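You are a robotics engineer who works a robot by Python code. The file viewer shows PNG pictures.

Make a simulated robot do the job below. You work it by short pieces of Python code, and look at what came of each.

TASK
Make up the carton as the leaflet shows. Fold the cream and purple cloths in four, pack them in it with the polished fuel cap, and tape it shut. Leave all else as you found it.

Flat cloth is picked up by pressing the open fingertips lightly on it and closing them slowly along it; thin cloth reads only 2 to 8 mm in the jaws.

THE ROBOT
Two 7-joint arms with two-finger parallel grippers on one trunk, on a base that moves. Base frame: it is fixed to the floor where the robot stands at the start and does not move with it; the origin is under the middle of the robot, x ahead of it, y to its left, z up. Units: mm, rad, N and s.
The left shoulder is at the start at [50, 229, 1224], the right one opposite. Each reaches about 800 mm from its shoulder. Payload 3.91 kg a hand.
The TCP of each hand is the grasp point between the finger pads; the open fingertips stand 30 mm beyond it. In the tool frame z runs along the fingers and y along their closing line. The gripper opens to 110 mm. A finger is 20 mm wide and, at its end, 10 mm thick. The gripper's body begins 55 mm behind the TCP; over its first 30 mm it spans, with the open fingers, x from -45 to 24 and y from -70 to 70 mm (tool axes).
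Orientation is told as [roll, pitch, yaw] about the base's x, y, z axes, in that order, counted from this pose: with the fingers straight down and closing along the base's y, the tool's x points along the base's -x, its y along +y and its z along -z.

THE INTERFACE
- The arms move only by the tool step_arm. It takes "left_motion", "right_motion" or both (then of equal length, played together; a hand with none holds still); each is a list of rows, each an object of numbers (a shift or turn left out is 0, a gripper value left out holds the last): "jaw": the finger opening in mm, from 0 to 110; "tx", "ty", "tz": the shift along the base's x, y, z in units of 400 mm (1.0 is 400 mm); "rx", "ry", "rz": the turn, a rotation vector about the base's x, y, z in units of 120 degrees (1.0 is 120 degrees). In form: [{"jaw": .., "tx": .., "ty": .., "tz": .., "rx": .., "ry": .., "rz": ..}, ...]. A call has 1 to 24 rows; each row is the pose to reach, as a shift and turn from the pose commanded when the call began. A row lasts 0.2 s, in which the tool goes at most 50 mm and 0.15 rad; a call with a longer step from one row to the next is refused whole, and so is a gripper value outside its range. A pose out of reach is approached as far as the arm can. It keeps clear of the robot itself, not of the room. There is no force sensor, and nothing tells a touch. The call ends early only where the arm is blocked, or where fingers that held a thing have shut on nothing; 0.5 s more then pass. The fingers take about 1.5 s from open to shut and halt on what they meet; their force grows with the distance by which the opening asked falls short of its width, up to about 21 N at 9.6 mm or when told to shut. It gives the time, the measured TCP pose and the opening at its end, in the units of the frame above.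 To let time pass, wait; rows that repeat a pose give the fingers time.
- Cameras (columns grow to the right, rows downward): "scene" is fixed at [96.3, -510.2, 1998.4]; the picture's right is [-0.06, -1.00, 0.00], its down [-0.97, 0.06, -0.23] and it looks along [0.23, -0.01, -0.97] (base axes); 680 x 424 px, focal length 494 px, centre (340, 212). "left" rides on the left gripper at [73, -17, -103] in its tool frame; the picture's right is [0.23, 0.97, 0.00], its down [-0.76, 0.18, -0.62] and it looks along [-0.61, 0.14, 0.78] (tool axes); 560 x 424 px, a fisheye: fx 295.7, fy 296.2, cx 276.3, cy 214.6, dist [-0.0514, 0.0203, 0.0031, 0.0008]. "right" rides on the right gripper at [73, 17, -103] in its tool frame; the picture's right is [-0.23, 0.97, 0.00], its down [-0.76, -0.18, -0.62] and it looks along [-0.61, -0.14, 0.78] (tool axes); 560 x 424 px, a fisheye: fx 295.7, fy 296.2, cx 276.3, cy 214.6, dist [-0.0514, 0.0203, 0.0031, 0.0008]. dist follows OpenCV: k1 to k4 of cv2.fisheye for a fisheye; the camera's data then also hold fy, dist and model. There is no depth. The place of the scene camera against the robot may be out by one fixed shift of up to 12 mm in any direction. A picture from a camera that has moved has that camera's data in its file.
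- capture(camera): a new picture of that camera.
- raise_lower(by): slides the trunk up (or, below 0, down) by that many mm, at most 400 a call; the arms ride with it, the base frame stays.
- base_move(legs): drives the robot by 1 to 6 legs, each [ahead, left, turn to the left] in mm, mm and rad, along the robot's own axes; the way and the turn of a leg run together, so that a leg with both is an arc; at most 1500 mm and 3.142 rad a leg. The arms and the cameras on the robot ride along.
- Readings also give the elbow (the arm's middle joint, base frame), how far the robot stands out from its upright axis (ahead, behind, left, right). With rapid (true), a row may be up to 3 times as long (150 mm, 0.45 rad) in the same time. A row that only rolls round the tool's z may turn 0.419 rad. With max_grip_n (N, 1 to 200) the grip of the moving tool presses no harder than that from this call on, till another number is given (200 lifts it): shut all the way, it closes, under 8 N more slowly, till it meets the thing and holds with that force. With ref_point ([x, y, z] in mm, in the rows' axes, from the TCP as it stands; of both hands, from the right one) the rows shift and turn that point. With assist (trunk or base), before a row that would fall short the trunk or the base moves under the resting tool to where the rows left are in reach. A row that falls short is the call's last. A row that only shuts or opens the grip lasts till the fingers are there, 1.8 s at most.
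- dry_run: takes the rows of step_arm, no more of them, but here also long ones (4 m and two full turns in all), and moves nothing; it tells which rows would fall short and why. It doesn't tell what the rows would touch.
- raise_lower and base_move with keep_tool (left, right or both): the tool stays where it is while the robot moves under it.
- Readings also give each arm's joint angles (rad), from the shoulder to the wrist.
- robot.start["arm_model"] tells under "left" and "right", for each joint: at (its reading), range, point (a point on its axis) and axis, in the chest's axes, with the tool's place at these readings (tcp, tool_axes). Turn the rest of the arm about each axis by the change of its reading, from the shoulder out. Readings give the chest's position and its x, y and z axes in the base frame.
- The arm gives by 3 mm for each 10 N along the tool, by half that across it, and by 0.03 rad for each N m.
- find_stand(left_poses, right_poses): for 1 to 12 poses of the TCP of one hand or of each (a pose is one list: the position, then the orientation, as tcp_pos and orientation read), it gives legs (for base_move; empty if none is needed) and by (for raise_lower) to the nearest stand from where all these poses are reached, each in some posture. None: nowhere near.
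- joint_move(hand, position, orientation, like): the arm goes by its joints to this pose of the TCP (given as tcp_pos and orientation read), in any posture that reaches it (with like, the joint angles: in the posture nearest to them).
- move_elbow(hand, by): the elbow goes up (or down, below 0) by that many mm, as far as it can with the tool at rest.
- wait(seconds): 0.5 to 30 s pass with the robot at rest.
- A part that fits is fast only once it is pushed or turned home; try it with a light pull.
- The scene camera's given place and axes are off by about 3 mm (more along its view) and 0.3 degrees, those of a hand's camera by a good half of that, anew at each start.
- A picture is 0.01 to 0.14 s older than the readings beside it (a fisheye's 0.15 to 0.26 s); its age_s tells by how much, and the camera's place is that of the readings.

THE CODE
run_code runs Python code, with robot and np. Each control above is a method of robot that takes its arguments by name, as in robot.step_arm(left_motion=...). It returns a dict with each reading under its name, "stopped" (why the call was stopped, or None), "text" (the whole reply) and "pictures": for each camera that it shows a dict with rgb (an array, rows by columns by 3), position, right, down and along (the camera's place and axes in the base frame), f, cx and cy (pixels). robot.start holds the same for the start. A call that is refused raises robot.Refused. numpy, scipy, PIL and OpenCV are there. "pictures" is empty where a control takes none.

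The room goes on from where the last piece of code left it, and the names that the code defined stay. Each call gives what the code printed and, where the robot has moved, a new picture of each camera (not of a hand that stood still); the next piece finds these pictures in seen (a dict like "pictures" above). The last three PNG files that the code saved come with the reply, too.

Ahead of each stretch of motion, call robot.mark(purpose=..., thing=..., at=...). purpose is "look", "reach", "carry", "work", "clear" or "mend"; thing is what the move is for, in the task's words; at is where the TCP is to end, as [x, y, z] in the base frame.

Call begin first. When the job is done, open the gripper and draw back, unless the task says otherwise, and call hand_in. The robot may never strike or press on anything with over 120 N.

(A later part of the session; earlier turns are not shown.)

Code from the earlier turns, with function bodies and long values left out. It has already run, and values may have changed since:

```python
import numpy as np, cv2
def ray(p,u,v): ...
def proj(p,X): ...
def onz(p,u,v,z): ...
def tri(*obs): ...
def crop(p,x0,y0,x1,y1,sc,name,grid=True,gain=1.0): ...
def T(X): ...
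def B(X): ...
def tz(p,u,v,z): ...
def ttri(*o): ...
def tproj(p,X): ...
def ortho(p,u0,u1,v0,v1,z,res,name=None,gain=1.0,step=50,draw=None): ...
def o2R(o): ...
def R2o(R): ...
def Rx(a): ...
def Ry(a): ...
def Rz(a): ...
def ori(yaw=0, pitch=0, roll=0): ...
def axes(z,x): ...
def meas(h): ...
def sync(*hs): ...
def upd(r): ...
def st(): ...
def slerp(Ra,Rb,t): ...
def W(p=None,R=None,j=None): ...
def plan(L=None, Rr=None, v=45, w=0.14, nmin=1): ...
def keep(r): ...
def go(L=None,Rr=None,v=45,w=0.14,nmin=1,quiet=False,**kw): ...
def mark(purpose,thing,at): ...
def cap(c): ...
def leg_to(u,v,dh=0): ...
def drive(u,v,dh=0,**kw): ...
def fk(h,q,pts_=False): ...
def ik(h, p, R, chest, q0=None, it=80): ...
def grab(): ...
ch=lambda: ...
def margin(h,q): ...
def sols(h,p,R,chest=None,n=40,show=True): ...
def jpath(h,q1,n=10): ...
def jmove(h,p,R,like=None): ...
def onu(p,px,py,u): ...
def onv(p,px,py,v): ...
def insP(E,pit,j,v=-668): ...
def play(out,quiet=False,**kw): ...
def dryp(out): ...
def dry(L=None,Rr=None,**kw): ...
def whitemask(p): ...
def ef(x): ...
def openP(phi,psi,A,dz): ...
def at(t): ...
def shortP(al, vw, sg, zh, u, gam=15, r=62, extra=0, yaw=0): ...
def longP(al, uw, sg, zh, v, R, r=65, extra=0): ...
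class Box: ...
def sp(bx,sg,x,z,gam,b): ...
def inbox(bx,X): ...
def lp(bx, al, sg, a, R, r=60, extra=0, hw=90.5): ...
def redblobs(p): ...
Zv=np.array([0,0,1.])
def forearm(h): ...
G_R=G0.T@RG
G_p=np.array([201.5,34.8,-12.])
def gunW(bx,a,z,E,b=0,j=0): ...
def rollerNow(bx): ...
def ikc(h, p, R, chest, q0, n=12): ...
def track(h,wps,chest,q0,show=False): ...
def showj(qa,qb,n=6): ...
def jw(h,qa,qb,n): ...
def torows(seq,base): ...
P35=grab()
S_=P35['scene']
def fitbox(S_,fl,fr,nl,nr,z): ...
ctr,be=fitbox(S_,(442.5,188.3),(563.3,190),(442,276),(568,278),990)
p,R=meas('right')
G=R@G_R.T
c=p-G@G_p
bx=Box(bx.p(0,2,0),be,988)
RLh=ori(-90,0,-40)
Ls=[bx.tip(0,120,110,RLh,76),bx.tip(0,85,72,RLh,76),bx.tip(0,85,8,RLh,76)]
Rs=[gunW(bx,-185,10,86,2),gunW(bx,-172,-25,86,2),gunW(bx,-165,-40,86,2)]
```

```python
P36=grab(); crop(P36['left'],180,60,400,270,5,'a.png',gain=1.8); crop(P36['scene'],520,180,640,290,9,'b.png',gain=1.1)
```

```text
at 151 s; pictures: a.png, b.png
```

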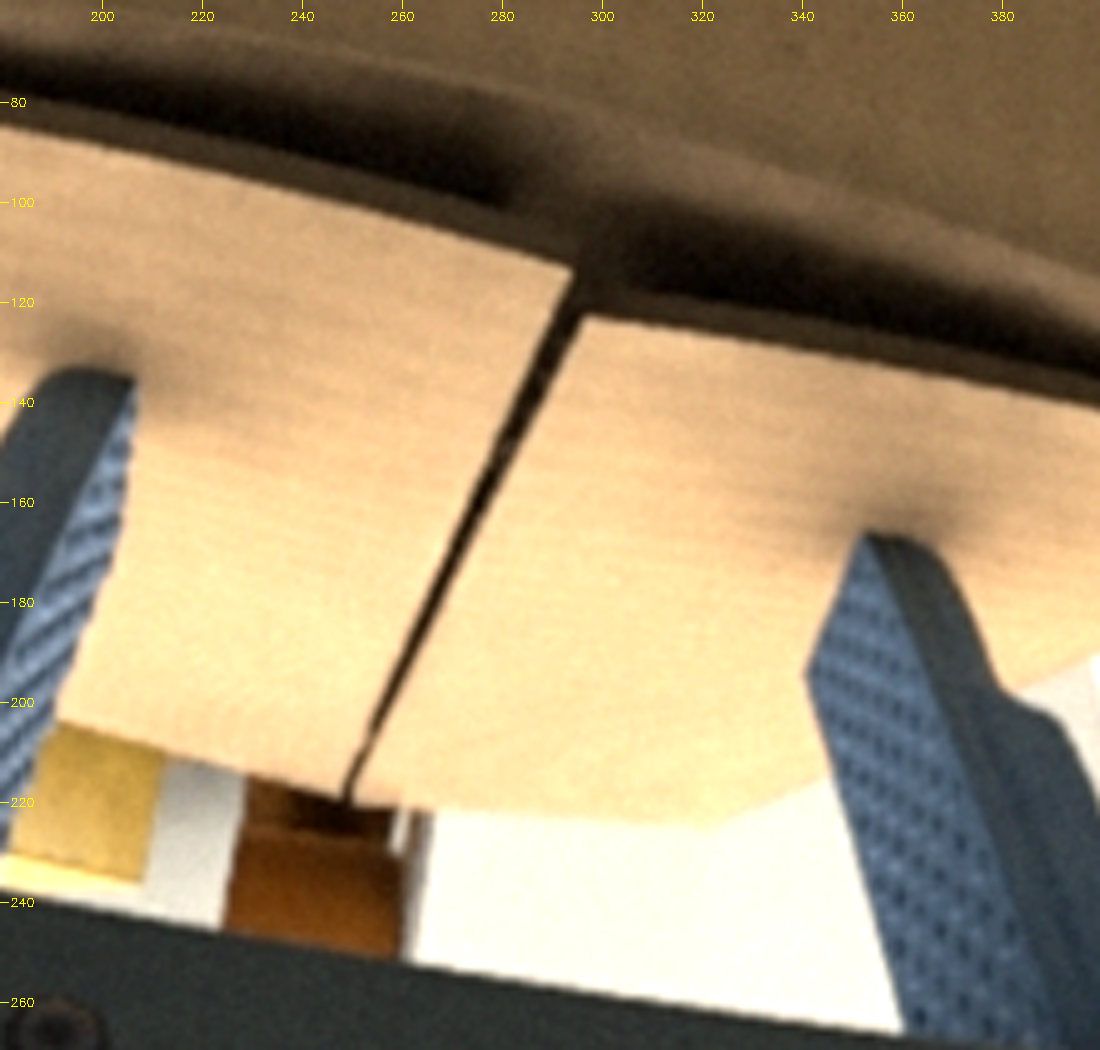

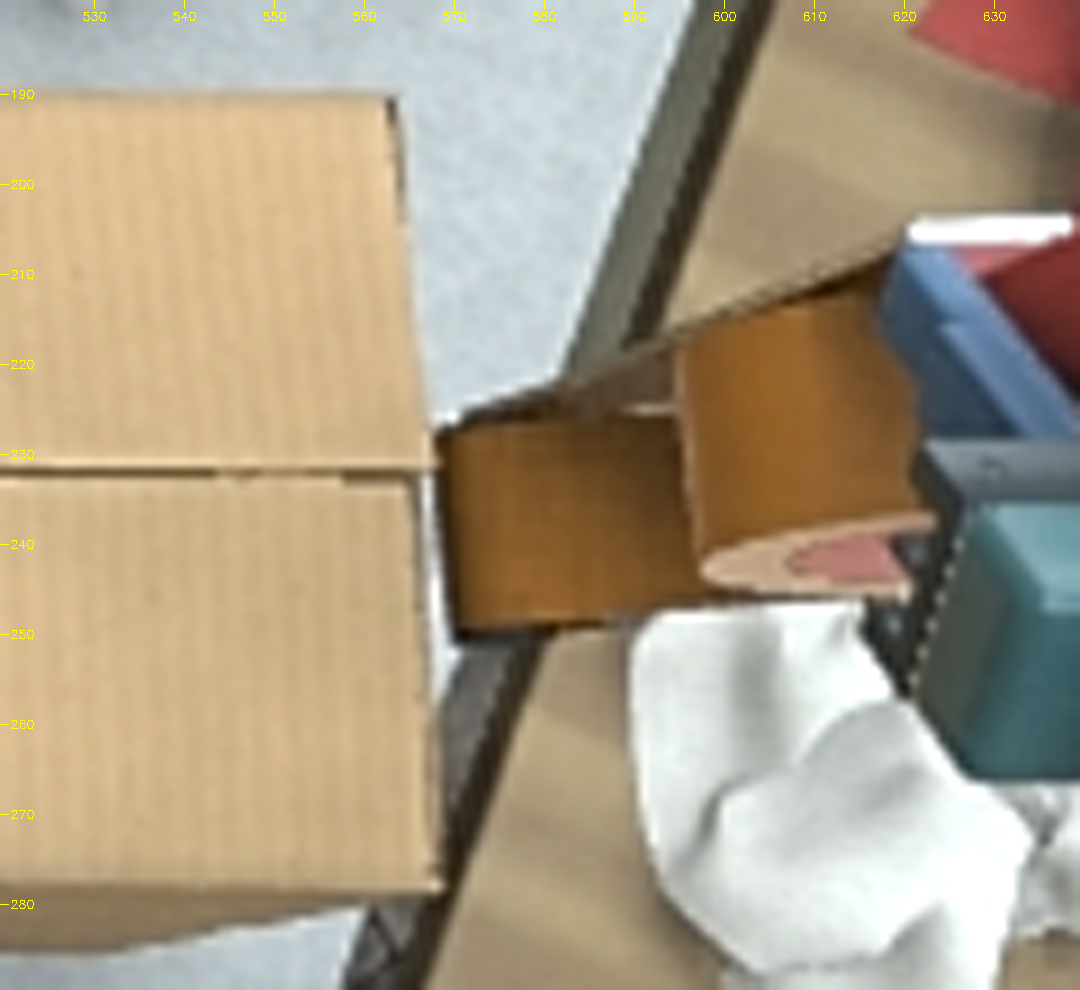

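```python
S_=P36['scene']
print('tape edges',[inbox(bx,tz(S_,*q,950)).round(1) for q in[(568.5,227.5),(570,249)]],'seam',[inbox(bx,tz(S_,*q,996)).round(1) for q in[(470,232),(565,232.3)]])
def gunW(bx,a,z,E,b=0,j=0,yaw=0):
    t=bx.R@Rz(yaw)@[0,1,0]; e=np.radians(E); h=np.cos(e)*t+np.sin(e)*Zv; g=-np.sin(e)*t+np.cos(e)*Zv; G=np.stack([h,g,np.cross(h,g)],1)
    return W(bx.p(b,a,z)+G@G_p,G@G_R,j)
Rs=[gunW(bx,-150,-40,88,5,yaw=-2),gunW(bx,-135,-40,88,5,yaw=-2)]
mark('work','tape gun',Rs[-1][0])
go(L=[bx.tip(0,85,4,RLh,76),W()],Rr=Rs,v=[10,4])
print(rollerNow(bx))
P37={k:cap(k) for k in('scene','left','right')}; crop(P37['scene'],520,180,640,290,9,'b.png',gain=1.1)
```

```text
tape edges [array([  20.2, -155.9,  -38. ]), array([ -26.7, -154.9,  -38. ])] seam [array([-1.9, 70. ,  8. ]), array([   0.5, -126.2,    8. ])]
left p [ 601.4 -534.5 1021.6] err [-0.8 -1.1  6.6] rerr [-0.6 -0.7 -0.3] z [ 0.27 -0.6  -0.76] x [-0.3   0.69 -0.65] w 74.5 q [ 1.19  0.13 -1.3   1.52  1.06 -1.06  0.16] elb [ 454. -141. 1116.]
right p [ 702.7 -782.7 1151. ] err [-1.  -2.6  0.4] rerr [-1.2 -0.5 -0.1] z [ 0.69  0.24 -0.68] x [-0.62 -0.29 -0.73] w 21.8 q [ 1.51  1.22 -1.32  1.56  1.55 -0.94 -0.08] elb [ 286. -904. 1223.]
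base [ 115. -390.] -0.002 chest [ 113. -390. 1226.] out [620.0, 300.0, 310.0, 570.0] t 153.0 stopped None
(array([   3. , -141.5,  -40.2]), 86.7, 0.1)
at 153 s; pictures: scene, right, left, b.png
```

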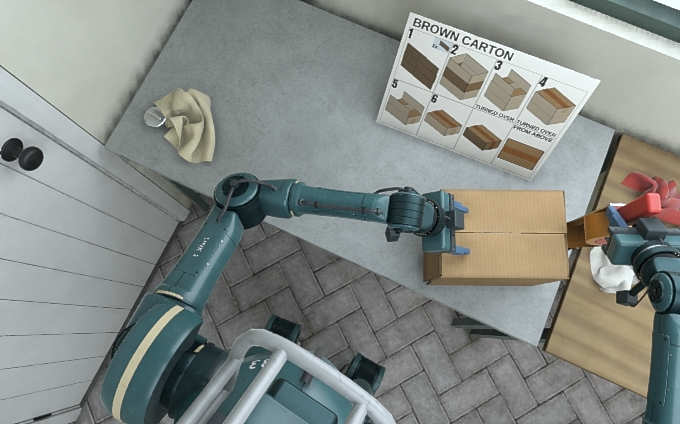

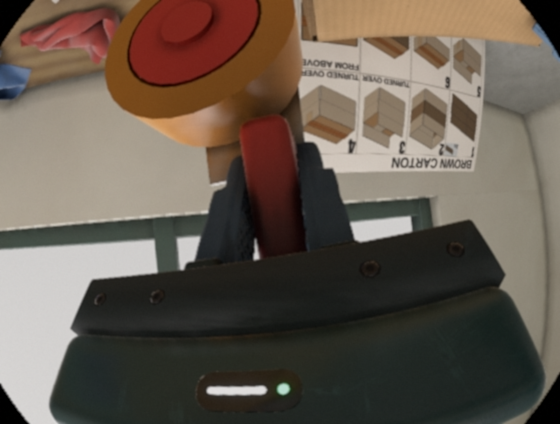

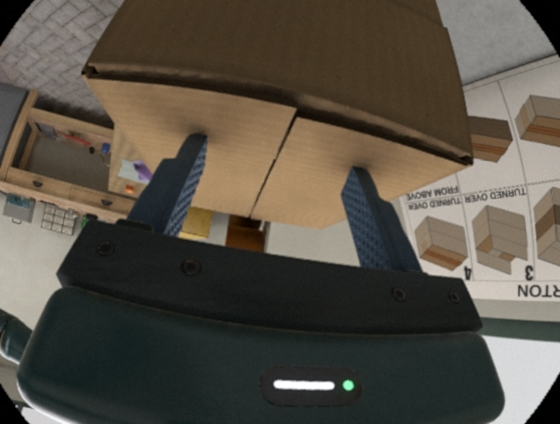

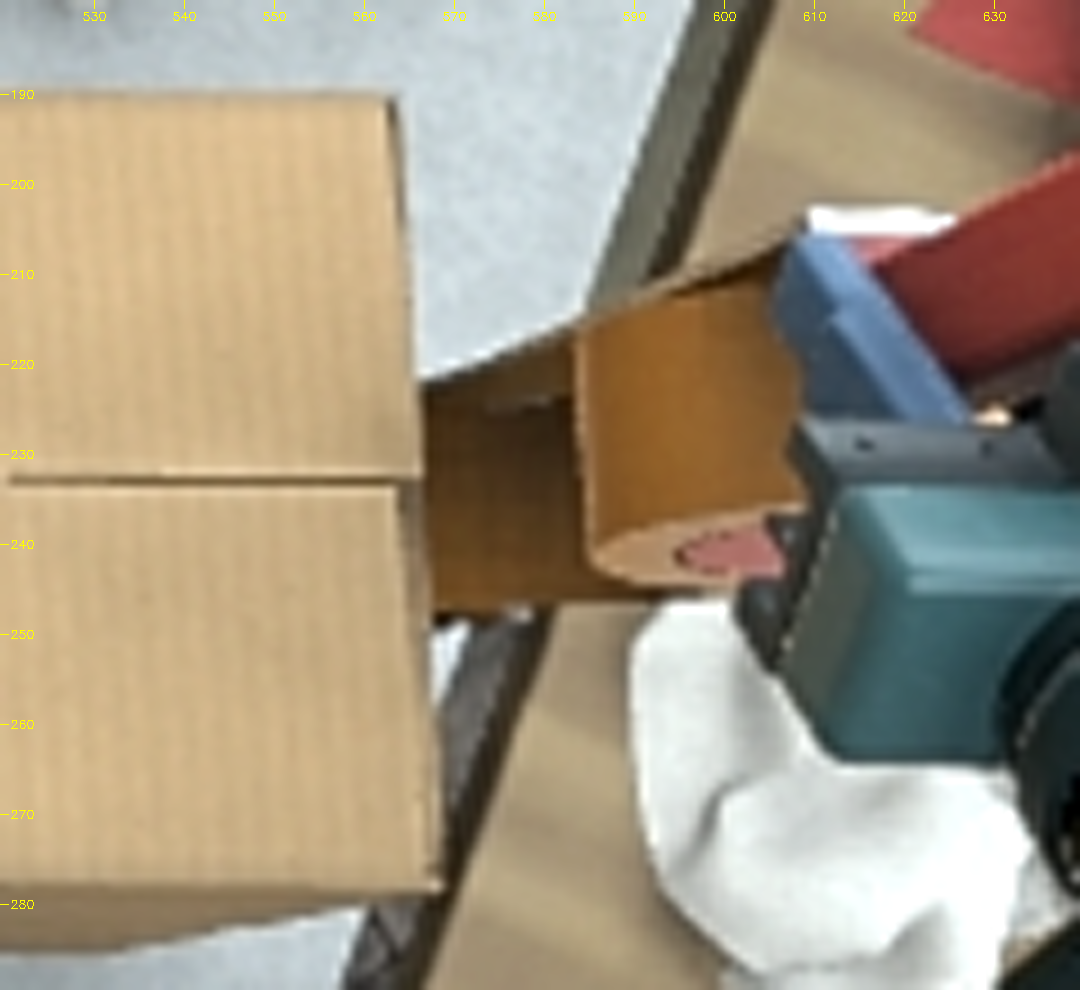

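```python
Rs=[gunW(bx,-135,-15,88,5,yaw=-2),gunW(bx,-135,5,88,5,yaw=-2),gunW(bx,-135,11,87,4.5,yaw=-1.5),gunW(bx,-129,14.5,86,4,yaw=-1),gunW(bx,-110,14.5,85,3.5),gunW(bx,-88,14.5,84,3.5)]
mark('work','tape gun',Rs[-1][0])
go(Rr=Rs,v=7)
print(rollerNow(bx))
P38={k:cap(k) for k in('scene','left','right')}; crop(P38['scene'],500,180,620,290,9,'b.png',gain=1.1); crop(P38['left'],180,130,340,270,6,'a.png',gain=1.6)
```

```text
left p [ 600.8 -534.5 1020.4] err [-1.4 -1.1  5.4] rerr [-0.6 -0.7 -0.1] z [ 0.27 -0.6  -0.76] x [-0.3   0.69 -0.65] w 75.3 q [ 1.19  0.13 -1.3   1.51  1.06 -1.05  0.16] elb [ 453. -141. 1117.]
right p [ 677.3 -725.6 1212. ] err [-1.1 -0.7  5.5] rerr [ 0.5 -0.6 -0.1] z [ 0.7   0.24 -0.67] x [-0.58 -0.34 -0.74] w 21.8 q [ 1.63  1.2  -1.29  1.73  1.46 -1.08  0.1 ] elb [ 292. -901. 1240.]
base [ 115. -390.] -0.002 chest [ 112. -389. 1228.] out [600.0, 300.0, 310.0, 570.0] t 157.2 stopped None
(array([  4.9, -87.4,  20.2]), 84.2, -0.7)
at 157 s; pictures: scene, right, b.png, a.png
```

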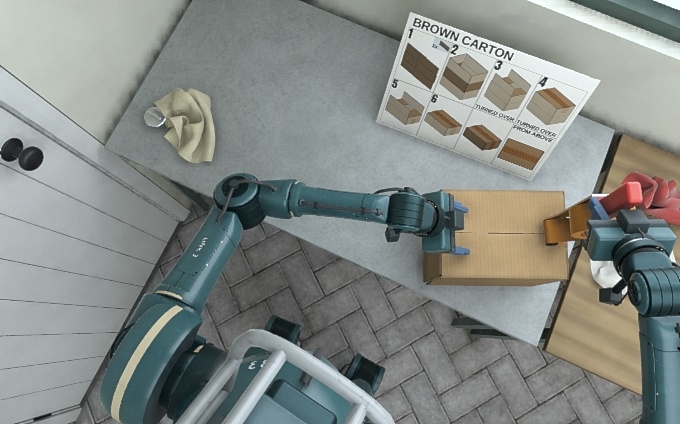

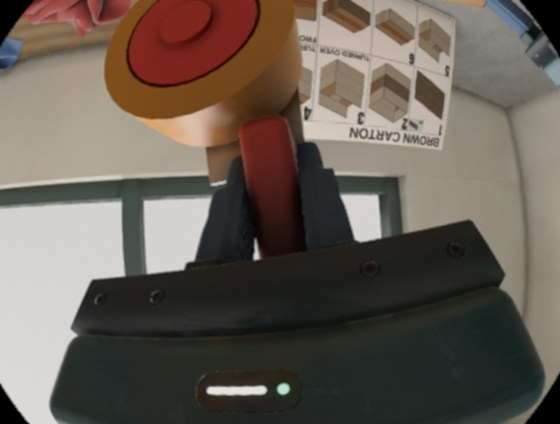

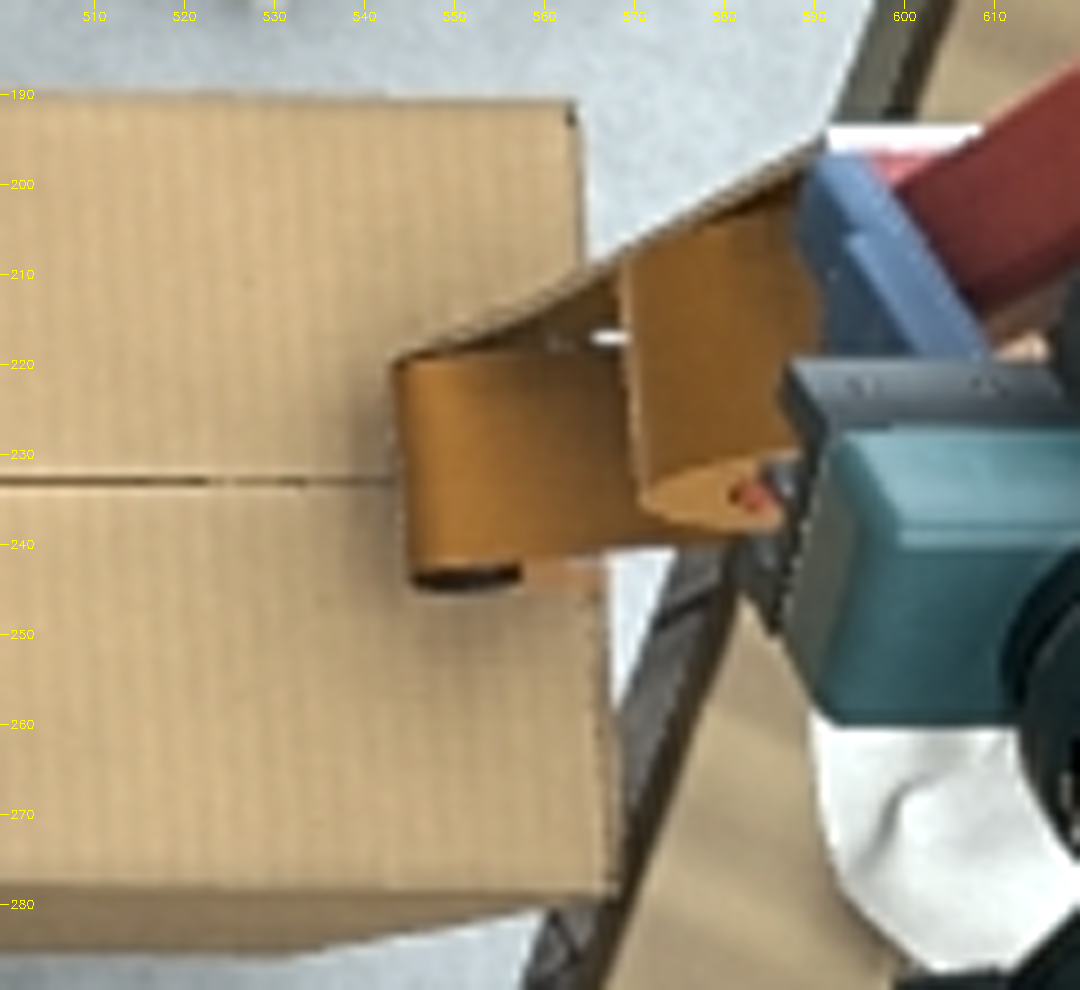

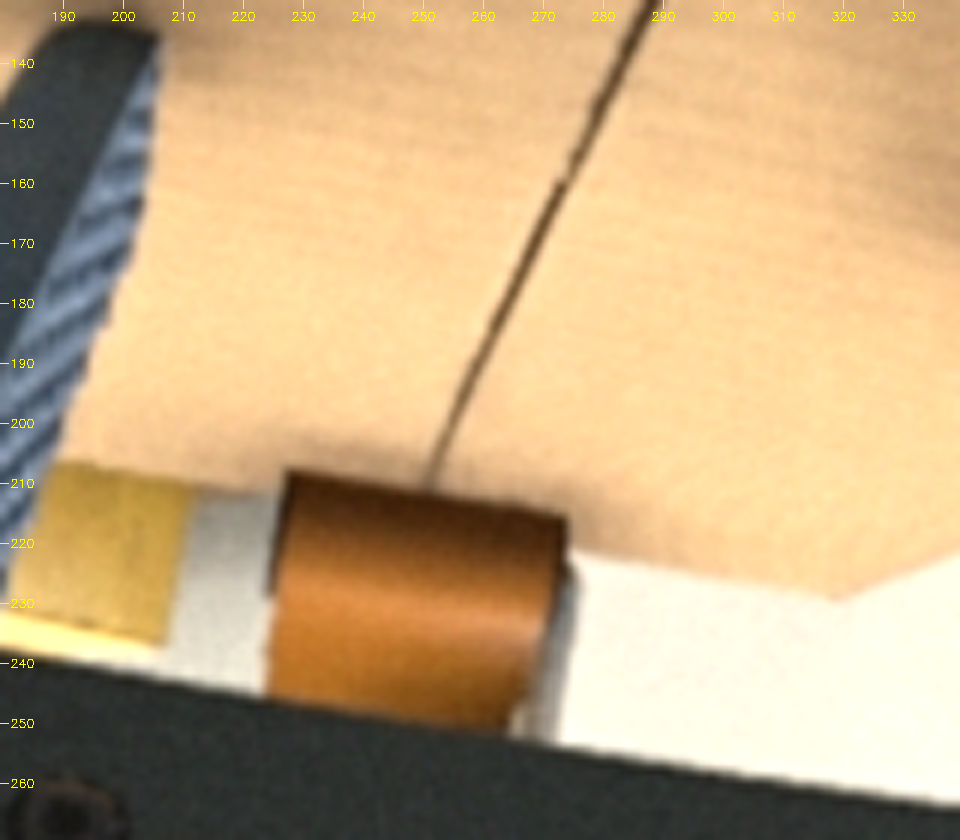

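```python
Rs=[gunW(bx,-60,16,82,3),gunW(bx,48,16,78,1.5)]
mark('work','tape gun',Rs[-1][0])
go(Rr=Rs,v=12)
print(rollerNow(bx))
P39={k:cap(k) for k in('scene','left','right')}; crop(P39['scene'],430,170,620,300,6.5,'b.png',gain=1.1)
RLc=Rz(-38)@ori(-90,0,-42)
wl=bx.tip(66,100,8,RLc,0); q,e,a,el=ik('left',wl[0],wl[1],ch()); print(q,e,inbox(bx,el).round(),inbox(bx,wl[0]-190*wl[1][:,2]).round())
```

```text
left p [ 601.2 -534.1 1020.4] err [-1.  -0.7  5.4] rerr [-0.8 -0.7 -0.1] z [ 0.27 -0.6  -0.75] x [-0.3   0.69 -0.66] w 75.6 q [ 1.2   0.13 -1.3   1.52  1.07 -1.04  0.17] elb [ 453. -140. 1117.]
right p [ 610.8 -583.  1210.4] err [-1.6 -1.1  2.1] rerr [-0.  -0.3  0.1] z [ 0.73  0.17 -0.66] x [-0.56 -0.42 -0.72] w 21.8 q [ 1.72  1.02 -1.34  2.13  1.16 -1.3   0.65] elb [ 339. -872. 1256.]
base [ 115. -390.] -0.002 chest [ 112. -389. 1225.] out [540.0, 300.0, 310.0, 540.0] t 160.5 stopped None
(array([ 0.5, 47.1, 18.1]), 77.9, -0.3)
[ 1.292 -0.016 -1.166  0.778  1.747 -1.317 -1.159] 0.13567018310269754 [ 15. 481. 159.] [157. 216. 171.]
at 160 s; pictures: scene, right, b.png
```

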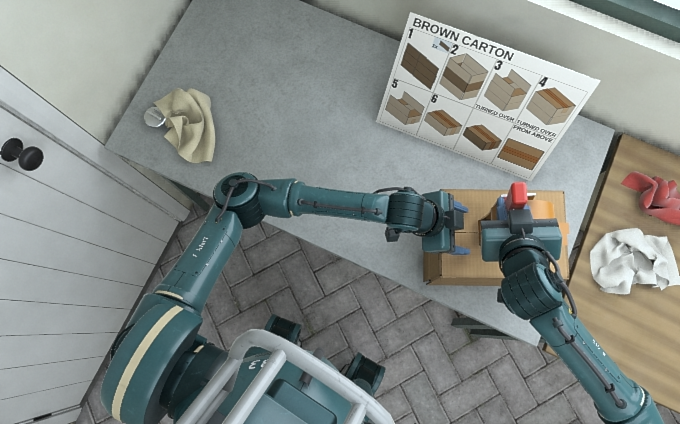

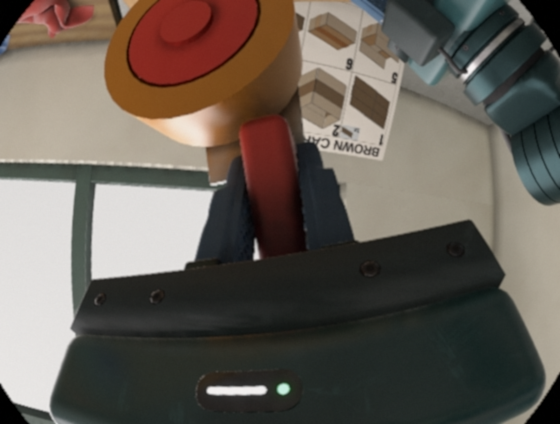

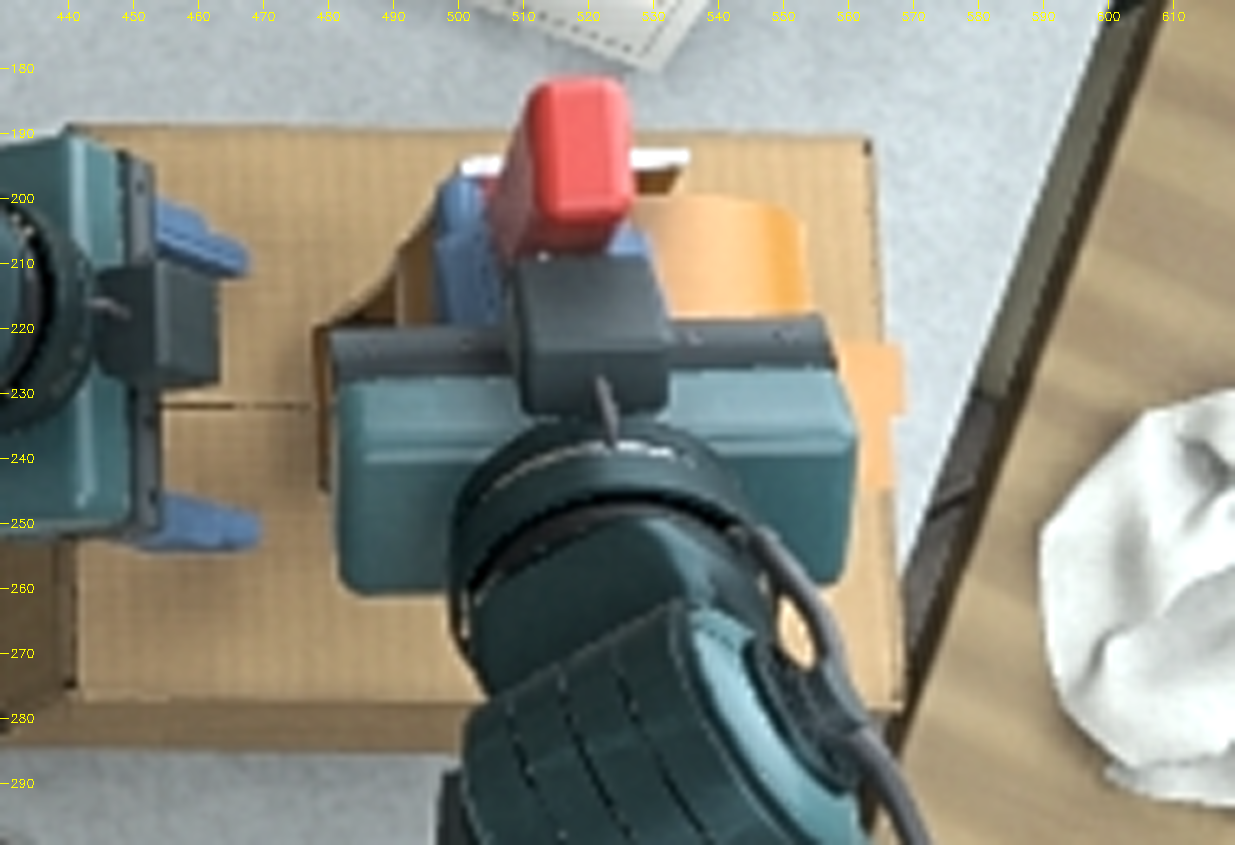

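```python
Ls=[bx.tip(3,88,34,RLh,70),bx.tip(66,102,30,RLc,0),bx.tip(66,100,7,RLc,0)]
Rs2=[gunW(bx,90,15.5,62,0.5),gunW(bx,128,15.5,44,0,yaw=-1),gunW(bx,135,12,38,0,yaw=-2),gunW(bx,139,3,35,0,yaw=-2),gunW(bx,139,-60,34,0,yaw=-2)]
dry(L=Ls+[W()]*5,Rr=[W()]*3+Rs2)
mark('work','carton',Ls[-1][0])
go(L=Ls,v=[15,25,8])
```

```text
every row is in reach
left p [ 667.8 -491.1 1021.2] err [-1.2 -0.2  3.9] rerr [-0.3 -0.1  0. ] z [-0.16 -0.65 -0.74] x [ 0.18  0.72 -0.67] w 0.0 q [ 1.26 -0.02 -1.1   0.8   1.68 -1.34 -1.14] elb [ 461. -183. 1140.]
right p [ 610.9 -582.4 1210.4] err [-1.5 -0.5  2.1] rerr [ 0.  -0.3  0.1] z [ 0.73  0.17 -0.66] x [-0.56 -0.42 -0.72] w 21.8 q [ 1.72  1.02 -1.34  2.13  1.16 -1.3   0.65] elb [ 340. -871. 1256.]
base [ 115. -390.] -0.002 chest [ 112. -389. 1225.] out [640.0, 300.0, 300.0, 540.0] t 163.1 stopped None
at 163 s; pictures: scene, left
```

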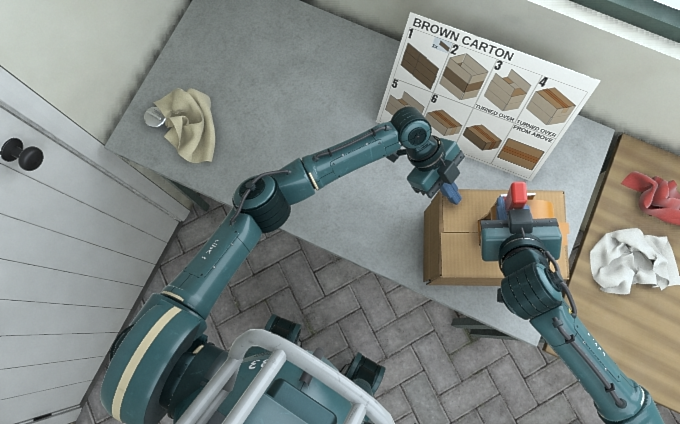

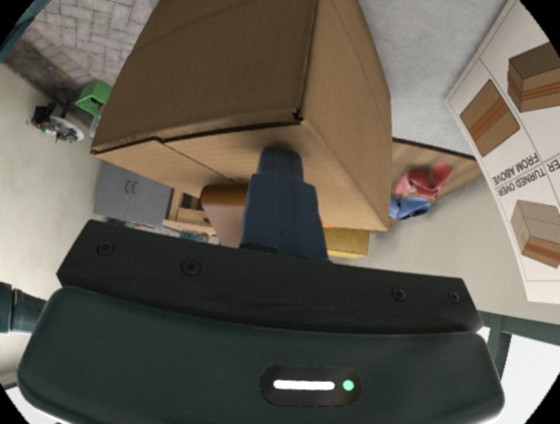

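```python
P40=grab()
Rs=[gunW(bx,90,14.5,62,1),gunW(bx,126,13,46,1,yaw=-1),gunW(bx,135,12,40,1,yaw=-2),gunW(bx,140,7,36,1,yaw=-2),gunW(bx,140,-12,35,1,yaw=-2)]
mark('work','tape gun',Rs[-1][0])
go(Rr=Rs,v=[14,14,9,9,9],w=0.06)
print(rollerNow(bx))
P41={k:cap(k) for k in('scene','left','right')}; crop(P41['left'],60,20,330,260,4.5,'a.png',gain=1.6)
```

```text
left p [ 667.9 -492.  1021. ] err [-1.2 -1.1  3.7] rerr [-0.5 -0.1  0.1] z [-0.16 -0.66 -0.74] x [ 0.18  0.72 -0.68] w 0.0 q [ 1.26 -0.02 -1.1   0.8   1.68 -1.34 -1.14] elb [ 461. -183. 1139.]
right p [ 521.2 -369.8 1120.2] err [-1.7  0.6  0.1] rerr [1.1 0.3 0.3] z [ 0.89 -0.23 -0.4 ] x [-0.41 -0.8  -0.43] w 22.1 q [ 2.12 -0.14 -2.    2.05  1.06 -1.76  1.37] elb [ 427. -556. 1375.]
base [ 115. -390.] -0.002 chest [ 113. -389. 1224.] out [640.0, 300.0, 300.0, 300.0] t 168.9 stopped None
(array([  0.8, 144.2, -14.8]), 36.2, 1.3)
at 169 s; pictures: scene, right, a.png
```

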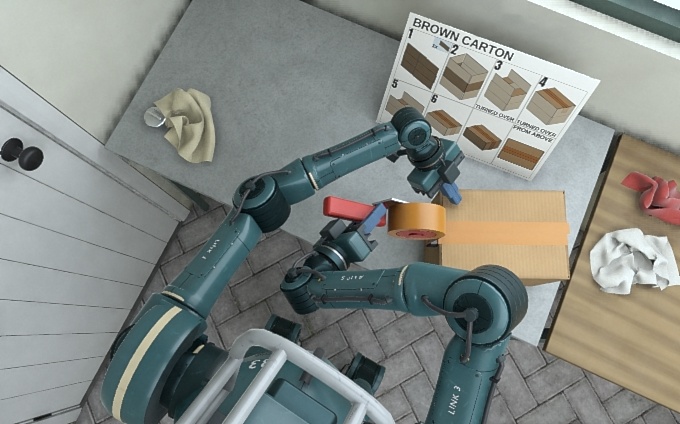

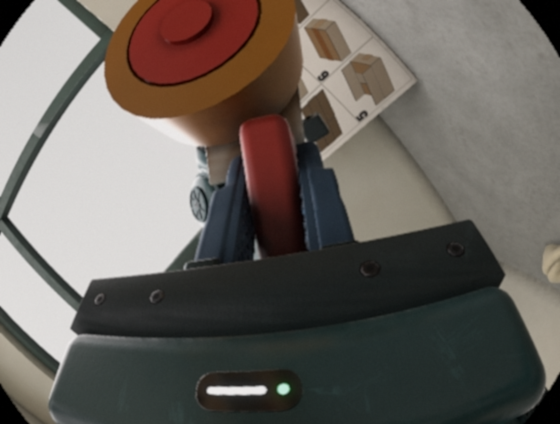

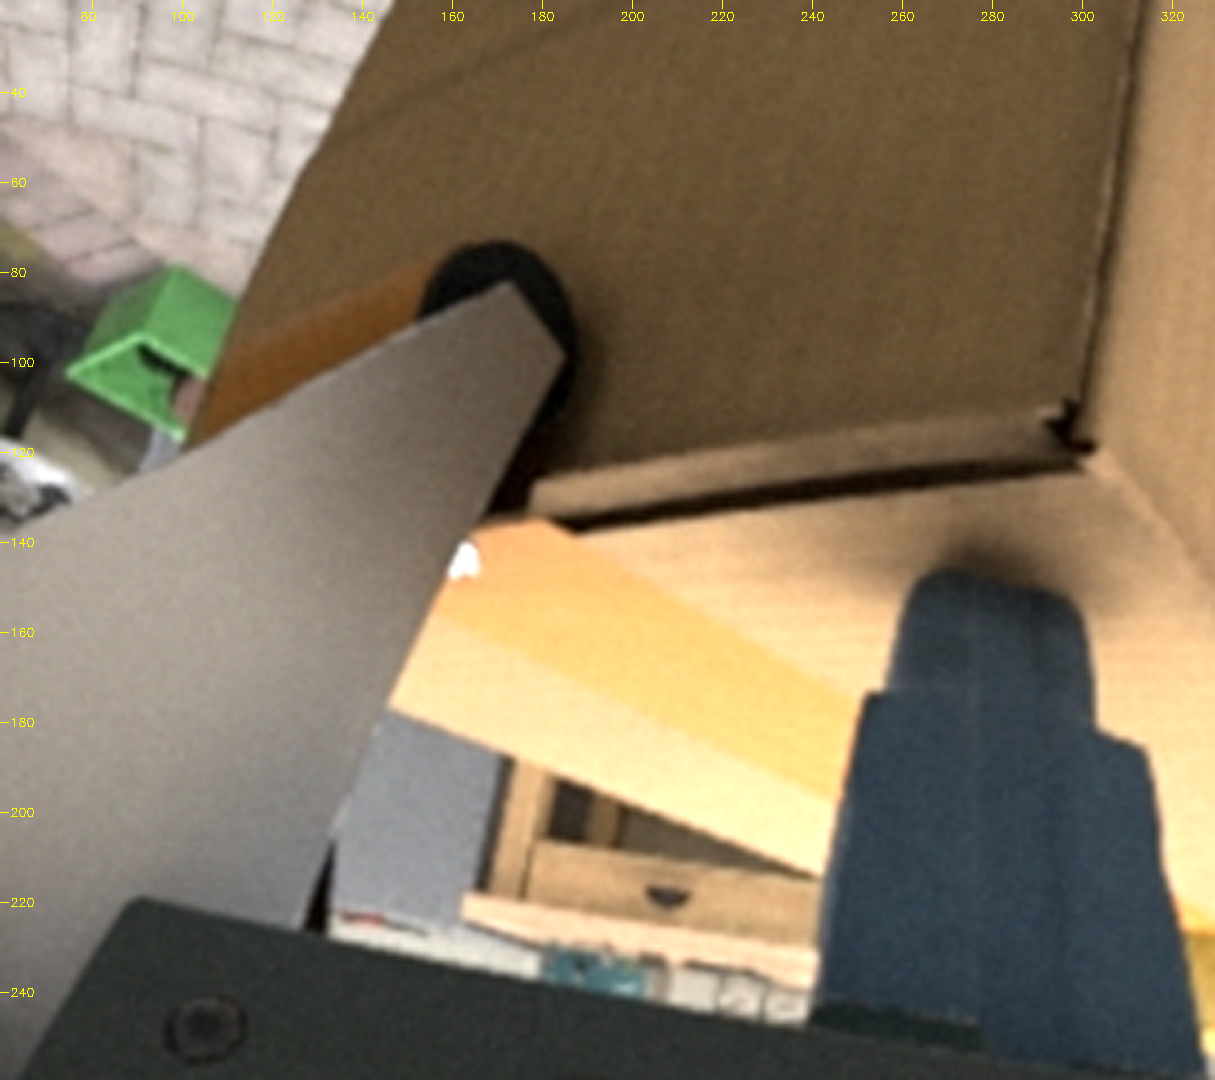

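```python
Rs=[gunW(bx,140.5,-56,35,1,yaw=-2)]
mark('work','tape gun',Rs[-1][0])
go(Rr=Rs,v=9)
print(rollerNow(bx))
P42={k:cap(k) for k in('scene','left','right')}; crop(P42['left'],60,0,330,240,4.5,'a.png',gain=1.6)
```

```text
left p [ 667.9 -492.  1021. ] err [-1.2 -1.1  3.7] rerr [-0.5 -0.1  0.1] z [-0.16 -0.66 -0.74] x [ 0.18  0.72 -0.68] w 0.0 q [ 1.26 -0.02 -1.1   0.8   1.68 -1.34 -1.14] elb [ 461. -183. 1139.]
right p [ 521.6 -369.9 1075.8] err [-1.2  0.1 -0.3] rerr [1.  0.3 0.2] z [ 0.89 -0.23 -0.4 ] x [-0.41 -0.81 -0.43] w 22.1 q [ 2.02 -0.2  -2.09  2.03  0.99 -1.76  1.44] elb [ 437. -540. 1346.]
base [ 115. -390.] -0.002 chest [ 113. -389. 1224.] out [640.0, 300.0, 300.0, 300.0] t 170.4 stopped None
(array([  1. , 143.7, -58.9]), 36.1, 1.4)
at 170 s; pictures: scene, right, a.png
```

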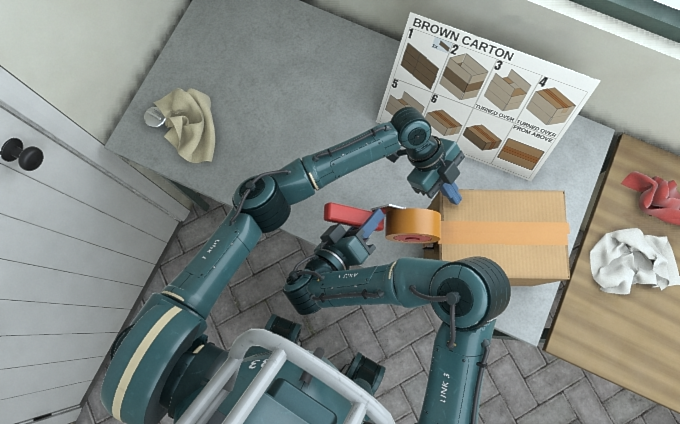

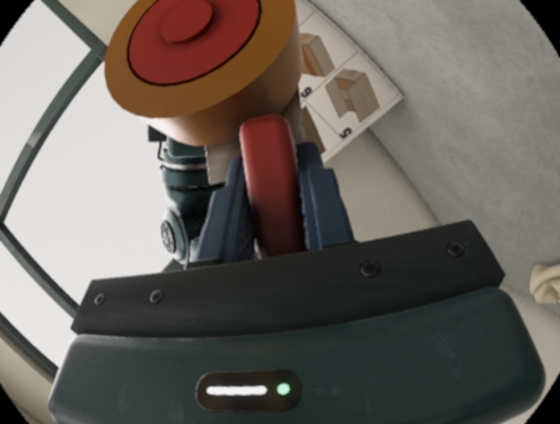

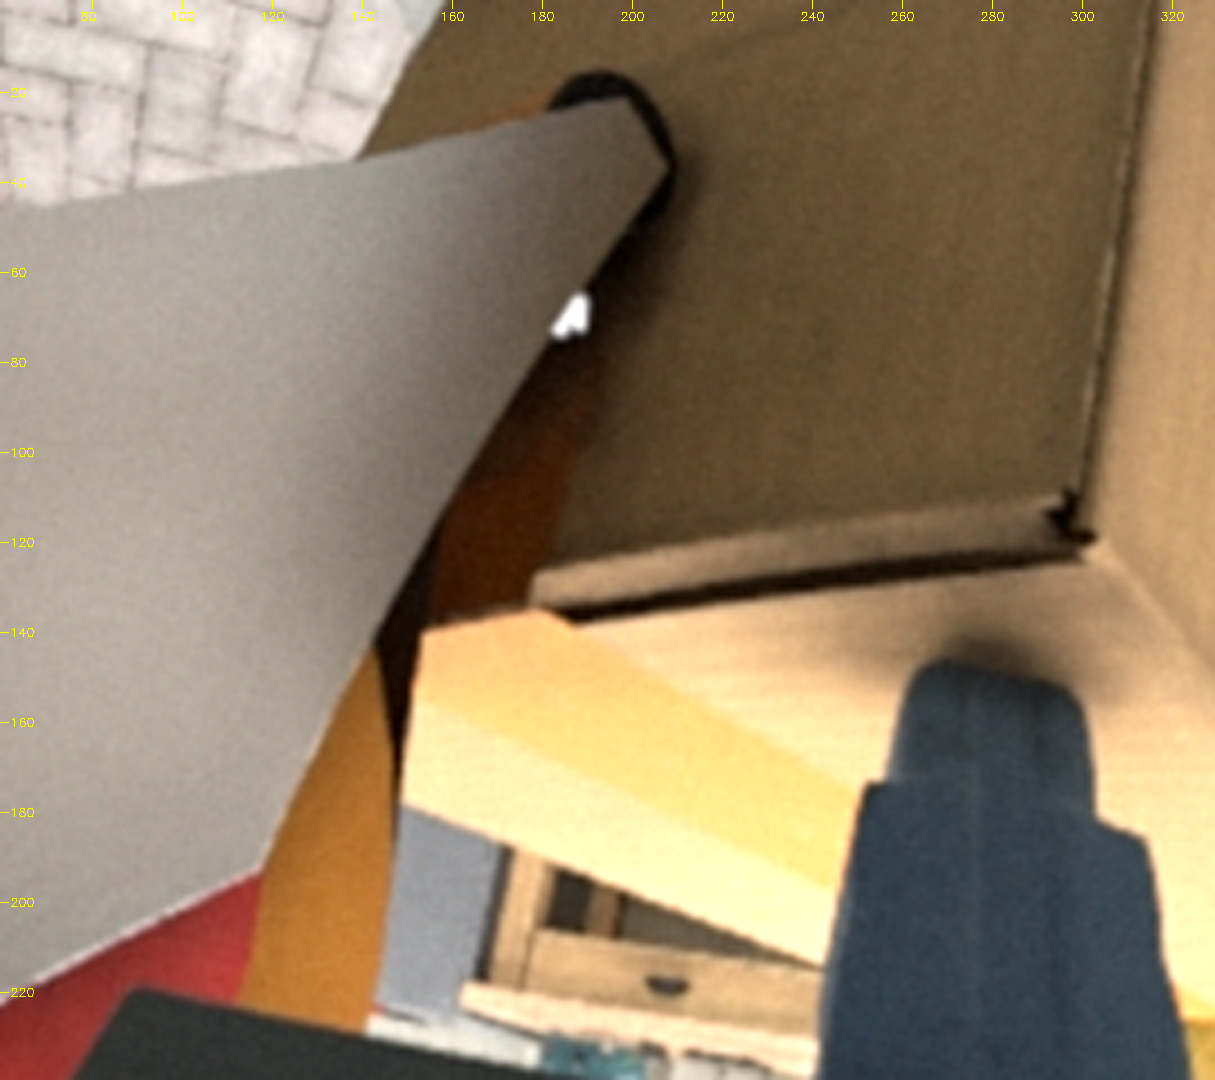

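```python
def cutW(bx,E,zr,wall=133,pre=3.5,b=1,yaw=-2):
    d=max(11.5,-29*np.cos(np.radians(E+64)))
    return gunW(bx,wall+d-pre,zr,E,b,yaw=yaw)
Rs=[cutW(bx,E,-57) for E in (42,50,55,60)]
mark('work','tape gun',Rs[-1][0])
go(Rr=Rs,w=0.05)
print(rollerNow(bx))
P43={k:cap(k) for k in('scene','left','right')}; crop(P43['left'],60,0,330,240,4.5,'a.png',gain=1.8)
```

```text
left p [ 668.2 -493.  1021. ] err [-0.9 -2.   3.7] rerr [-0.7 -0.3  0.2] z [-0.16 -0.66 -0.74] x [ 0.18  0.71 -0.68] w 0.0 q [ 1.26 -0.02 -1.1   0.8   1.68 -1.33 -1.14] elb [ 461. -183. 1139.]
right p [ 545.3 -433.2 1125.9] err [-3.2  1.   3. ] rerr [1.1 0.2 0.4] z [ 0.8  -0.02 -0.59] x [-0.49 -0.59 -0.64] w 22.1 q [ 2.11  0.31 -1.98  2.25  0.95 -1.44  1.44] elb [ 424. -696. 1373.]
base [ 115. -390.] -0.002 chest [ 112. -389. 1225.] out [640.0, 300.0, 300.0, 370.0] t 172.9 stopped None
(array([ -0.2, 151.7, -55.3]), 61.1, 0.6)
at 173 s; pictures: scene, right, a.png
```

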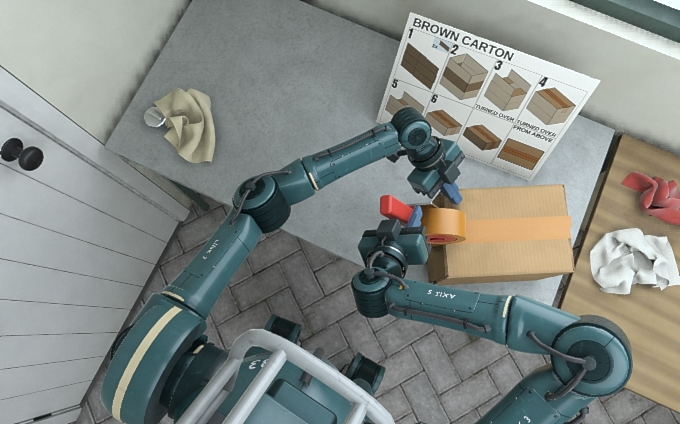

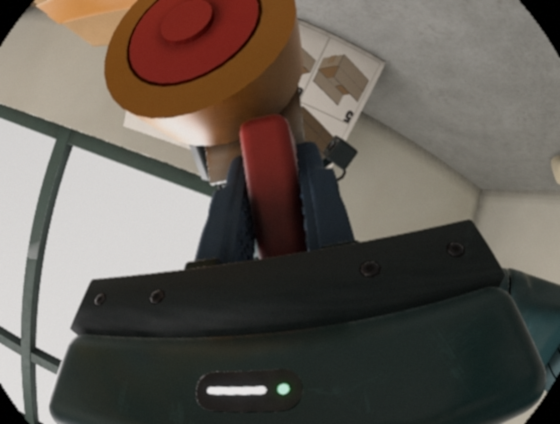

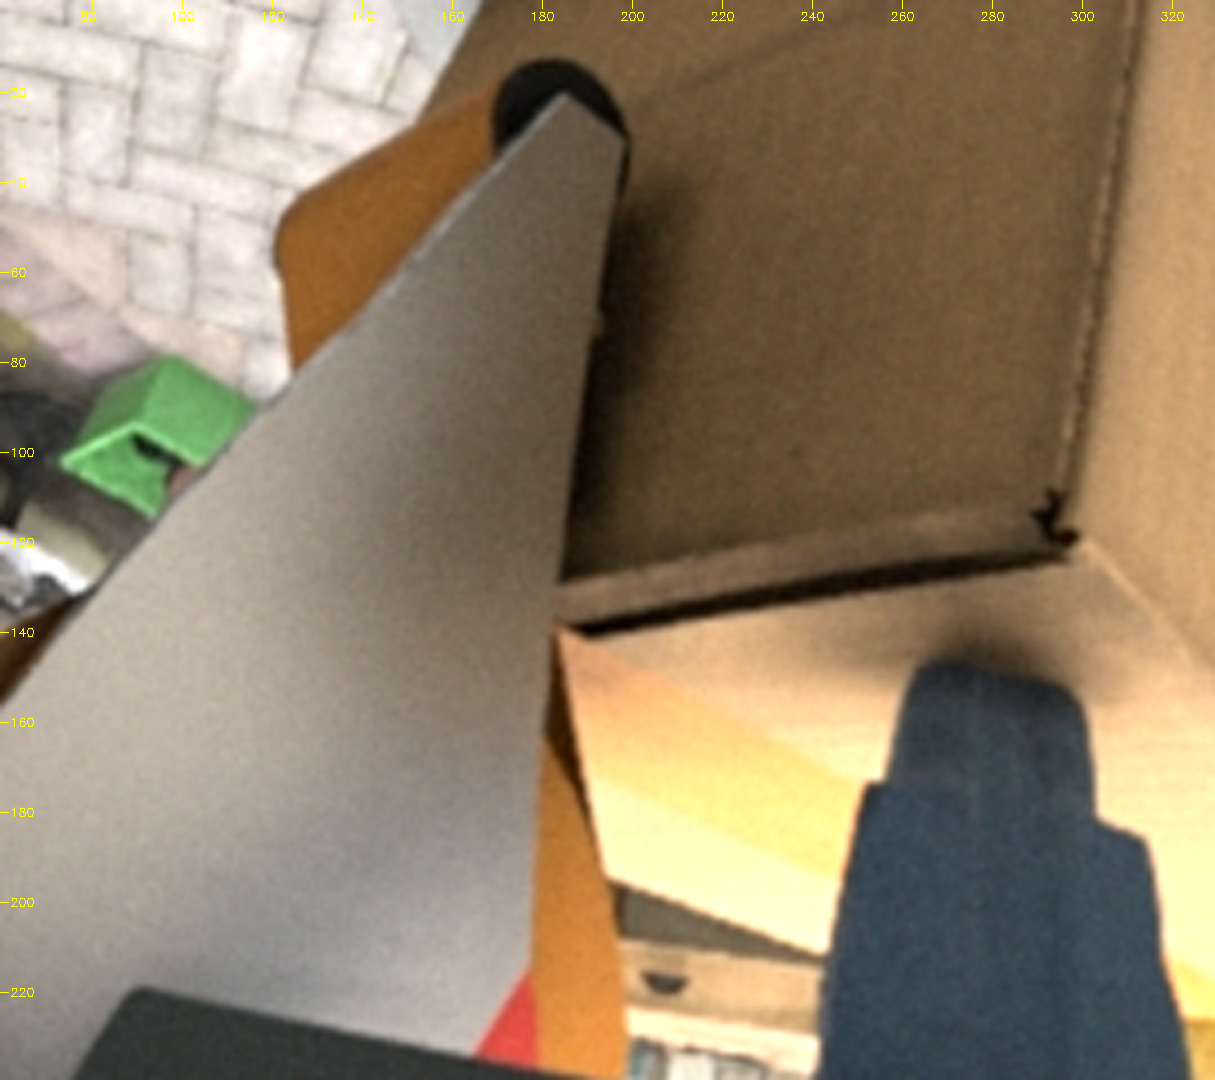

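```python
Rs=[gunW(bx,156,-56,56,1,yaw=-2),gunW(bx,168,-56,46,1,yaw=-2)]
mark('work','tape gun',Rs[-1][0])
go(Rr=Rs,v=8,w=0.06)
print(rollerNow(bx))
P44={k:cap(k) for k in('scene','left','right')}; crop(P44['left'],60,0,330,240,4.5,'a.png',gain=2.0)
```

```text
left p [ 668.3 -492.9 1021. ] err [-0.8 -2.   3.7] rerr [-0.6 -0.2  0.2] z [-0.16 -0.66 -0.74] x [ 0.18  0.72 -0.68] w 0.0 q [ 1.26 -0.02 -1.1   0.8   1.68 -1.34 -1.14] elb [ 461. -183. 1139.]
right p [ 521.8 -373.7 1100.5] err [-1.  -0.9 -0.6] rerr [ 0.3 -0.1  0.2] z [ 0.86 -0.16 -0.49] x [-0.44 -0.73 -0.53] w 22.1 q [ 2.07 -0.08 -2.    2.09  1.02 -1.67  1.48] elb [ 436. -578. 1365.]
base [ 115. -390.] -0.002 chest [ 113. -390. 1224.] out [640.0, 300.0, 300.0, 300.0] t 175.3 stopped None
(array([  0.7, 168.2, -57. ]), 46.2, 1.1)
at 175 s; pictures: scene, right, a.png
```

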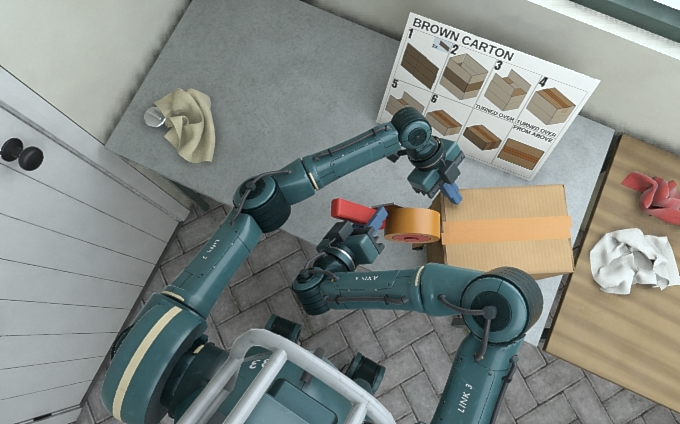

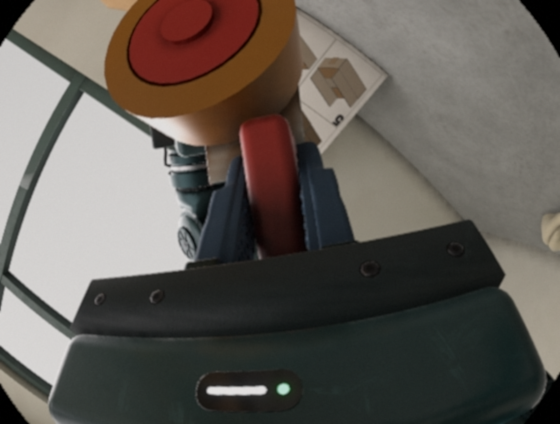

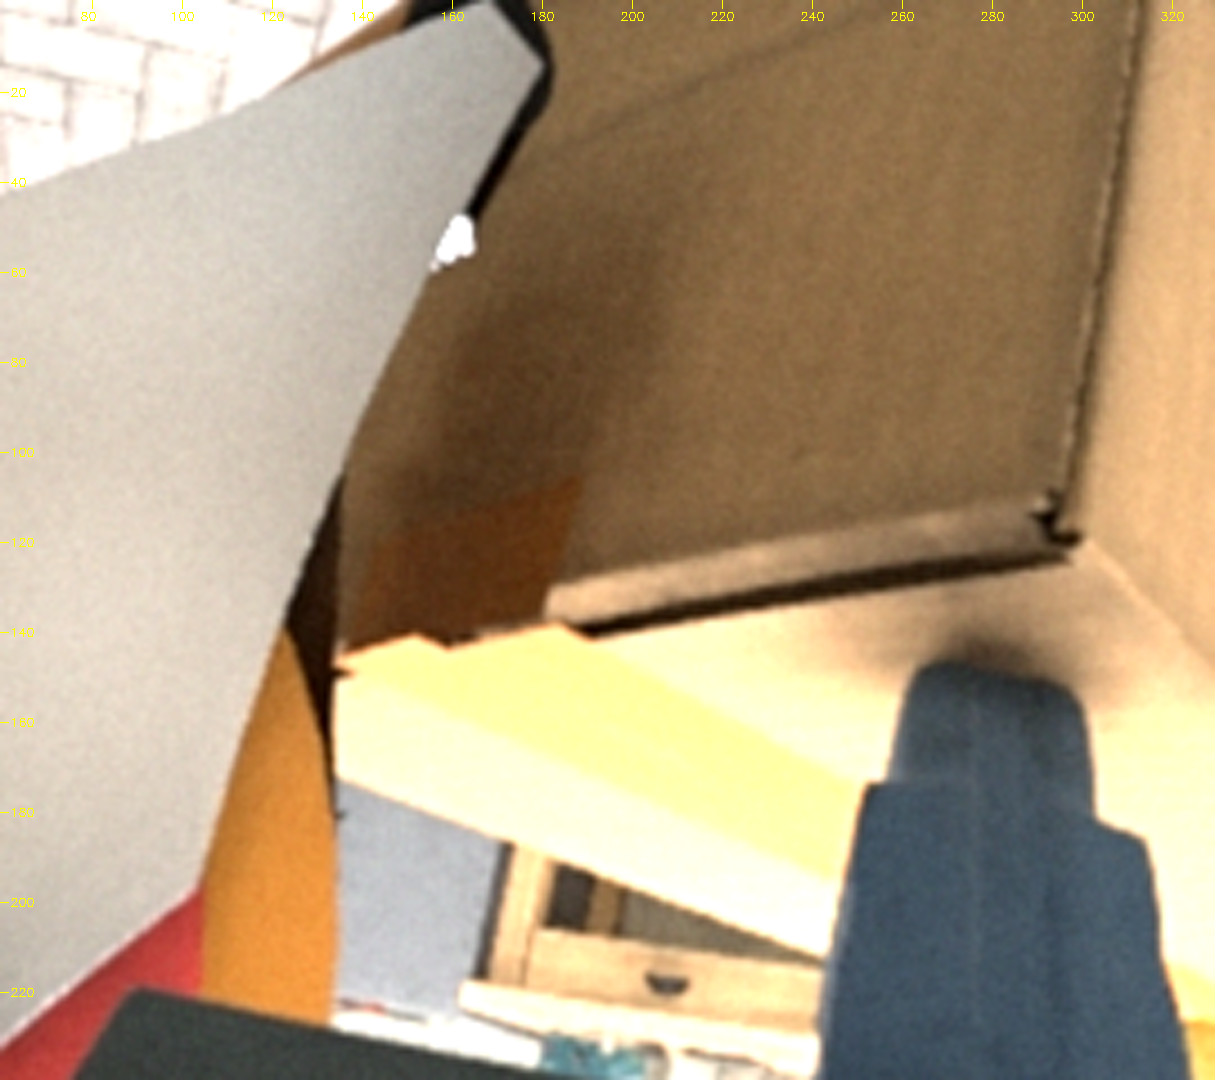

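```python
S_=P44['scene']; crop(S_,410,170,600,300,6.5,'b.png',gain=1.1)
def onplane(p,px,py,P0_,n):
    d=T(ray(p,px,py)); o=T(p['position']); return o+d*((np.asarray(P0_)-o)@n)/(d@n)
L_=P44['left']
print('top pts',[inbox(bx,tz(L_,*q,994)).round(1) for q in[(184,138),(152,140.5),(299,120)]])
for aw in(128,131,134):
    print(aw,[inbox(bx,onplane(L_,*q,bx.p(0,aw,0),bx.R@[0,1,0])).round(1) for q in[(188.5,105),(181,137),(144,119),(200,27)]])
```

```text
top pts [array([ 26.5, 131.2,   6. ]), array([  3.4, 135.4,   6. ]), array([ 91.9, 132.9,   6. ])]
128 [array([ 18. , 128. , -17.7]), array([ 19.7, 128. ,   3.1]), array([-26.6, 128. , -17.3]), array([ -1. , 128. , -92.2])]
131 [array([ 21.8, 131. , -15.2]), array([ 23.5, 131. ,   4.9]), array([-21.4, 131. , -14.9]), array([  3.5, 131. , -87.3])]
134 [array([ 25.7, 134. , -12.7]), array([ 27.3, 134. ,   6.7]), array([-16.1, 134. , -12.4]), array([  7.9, 134. , -82.5])]
at 175 s; pictures: b.png
```

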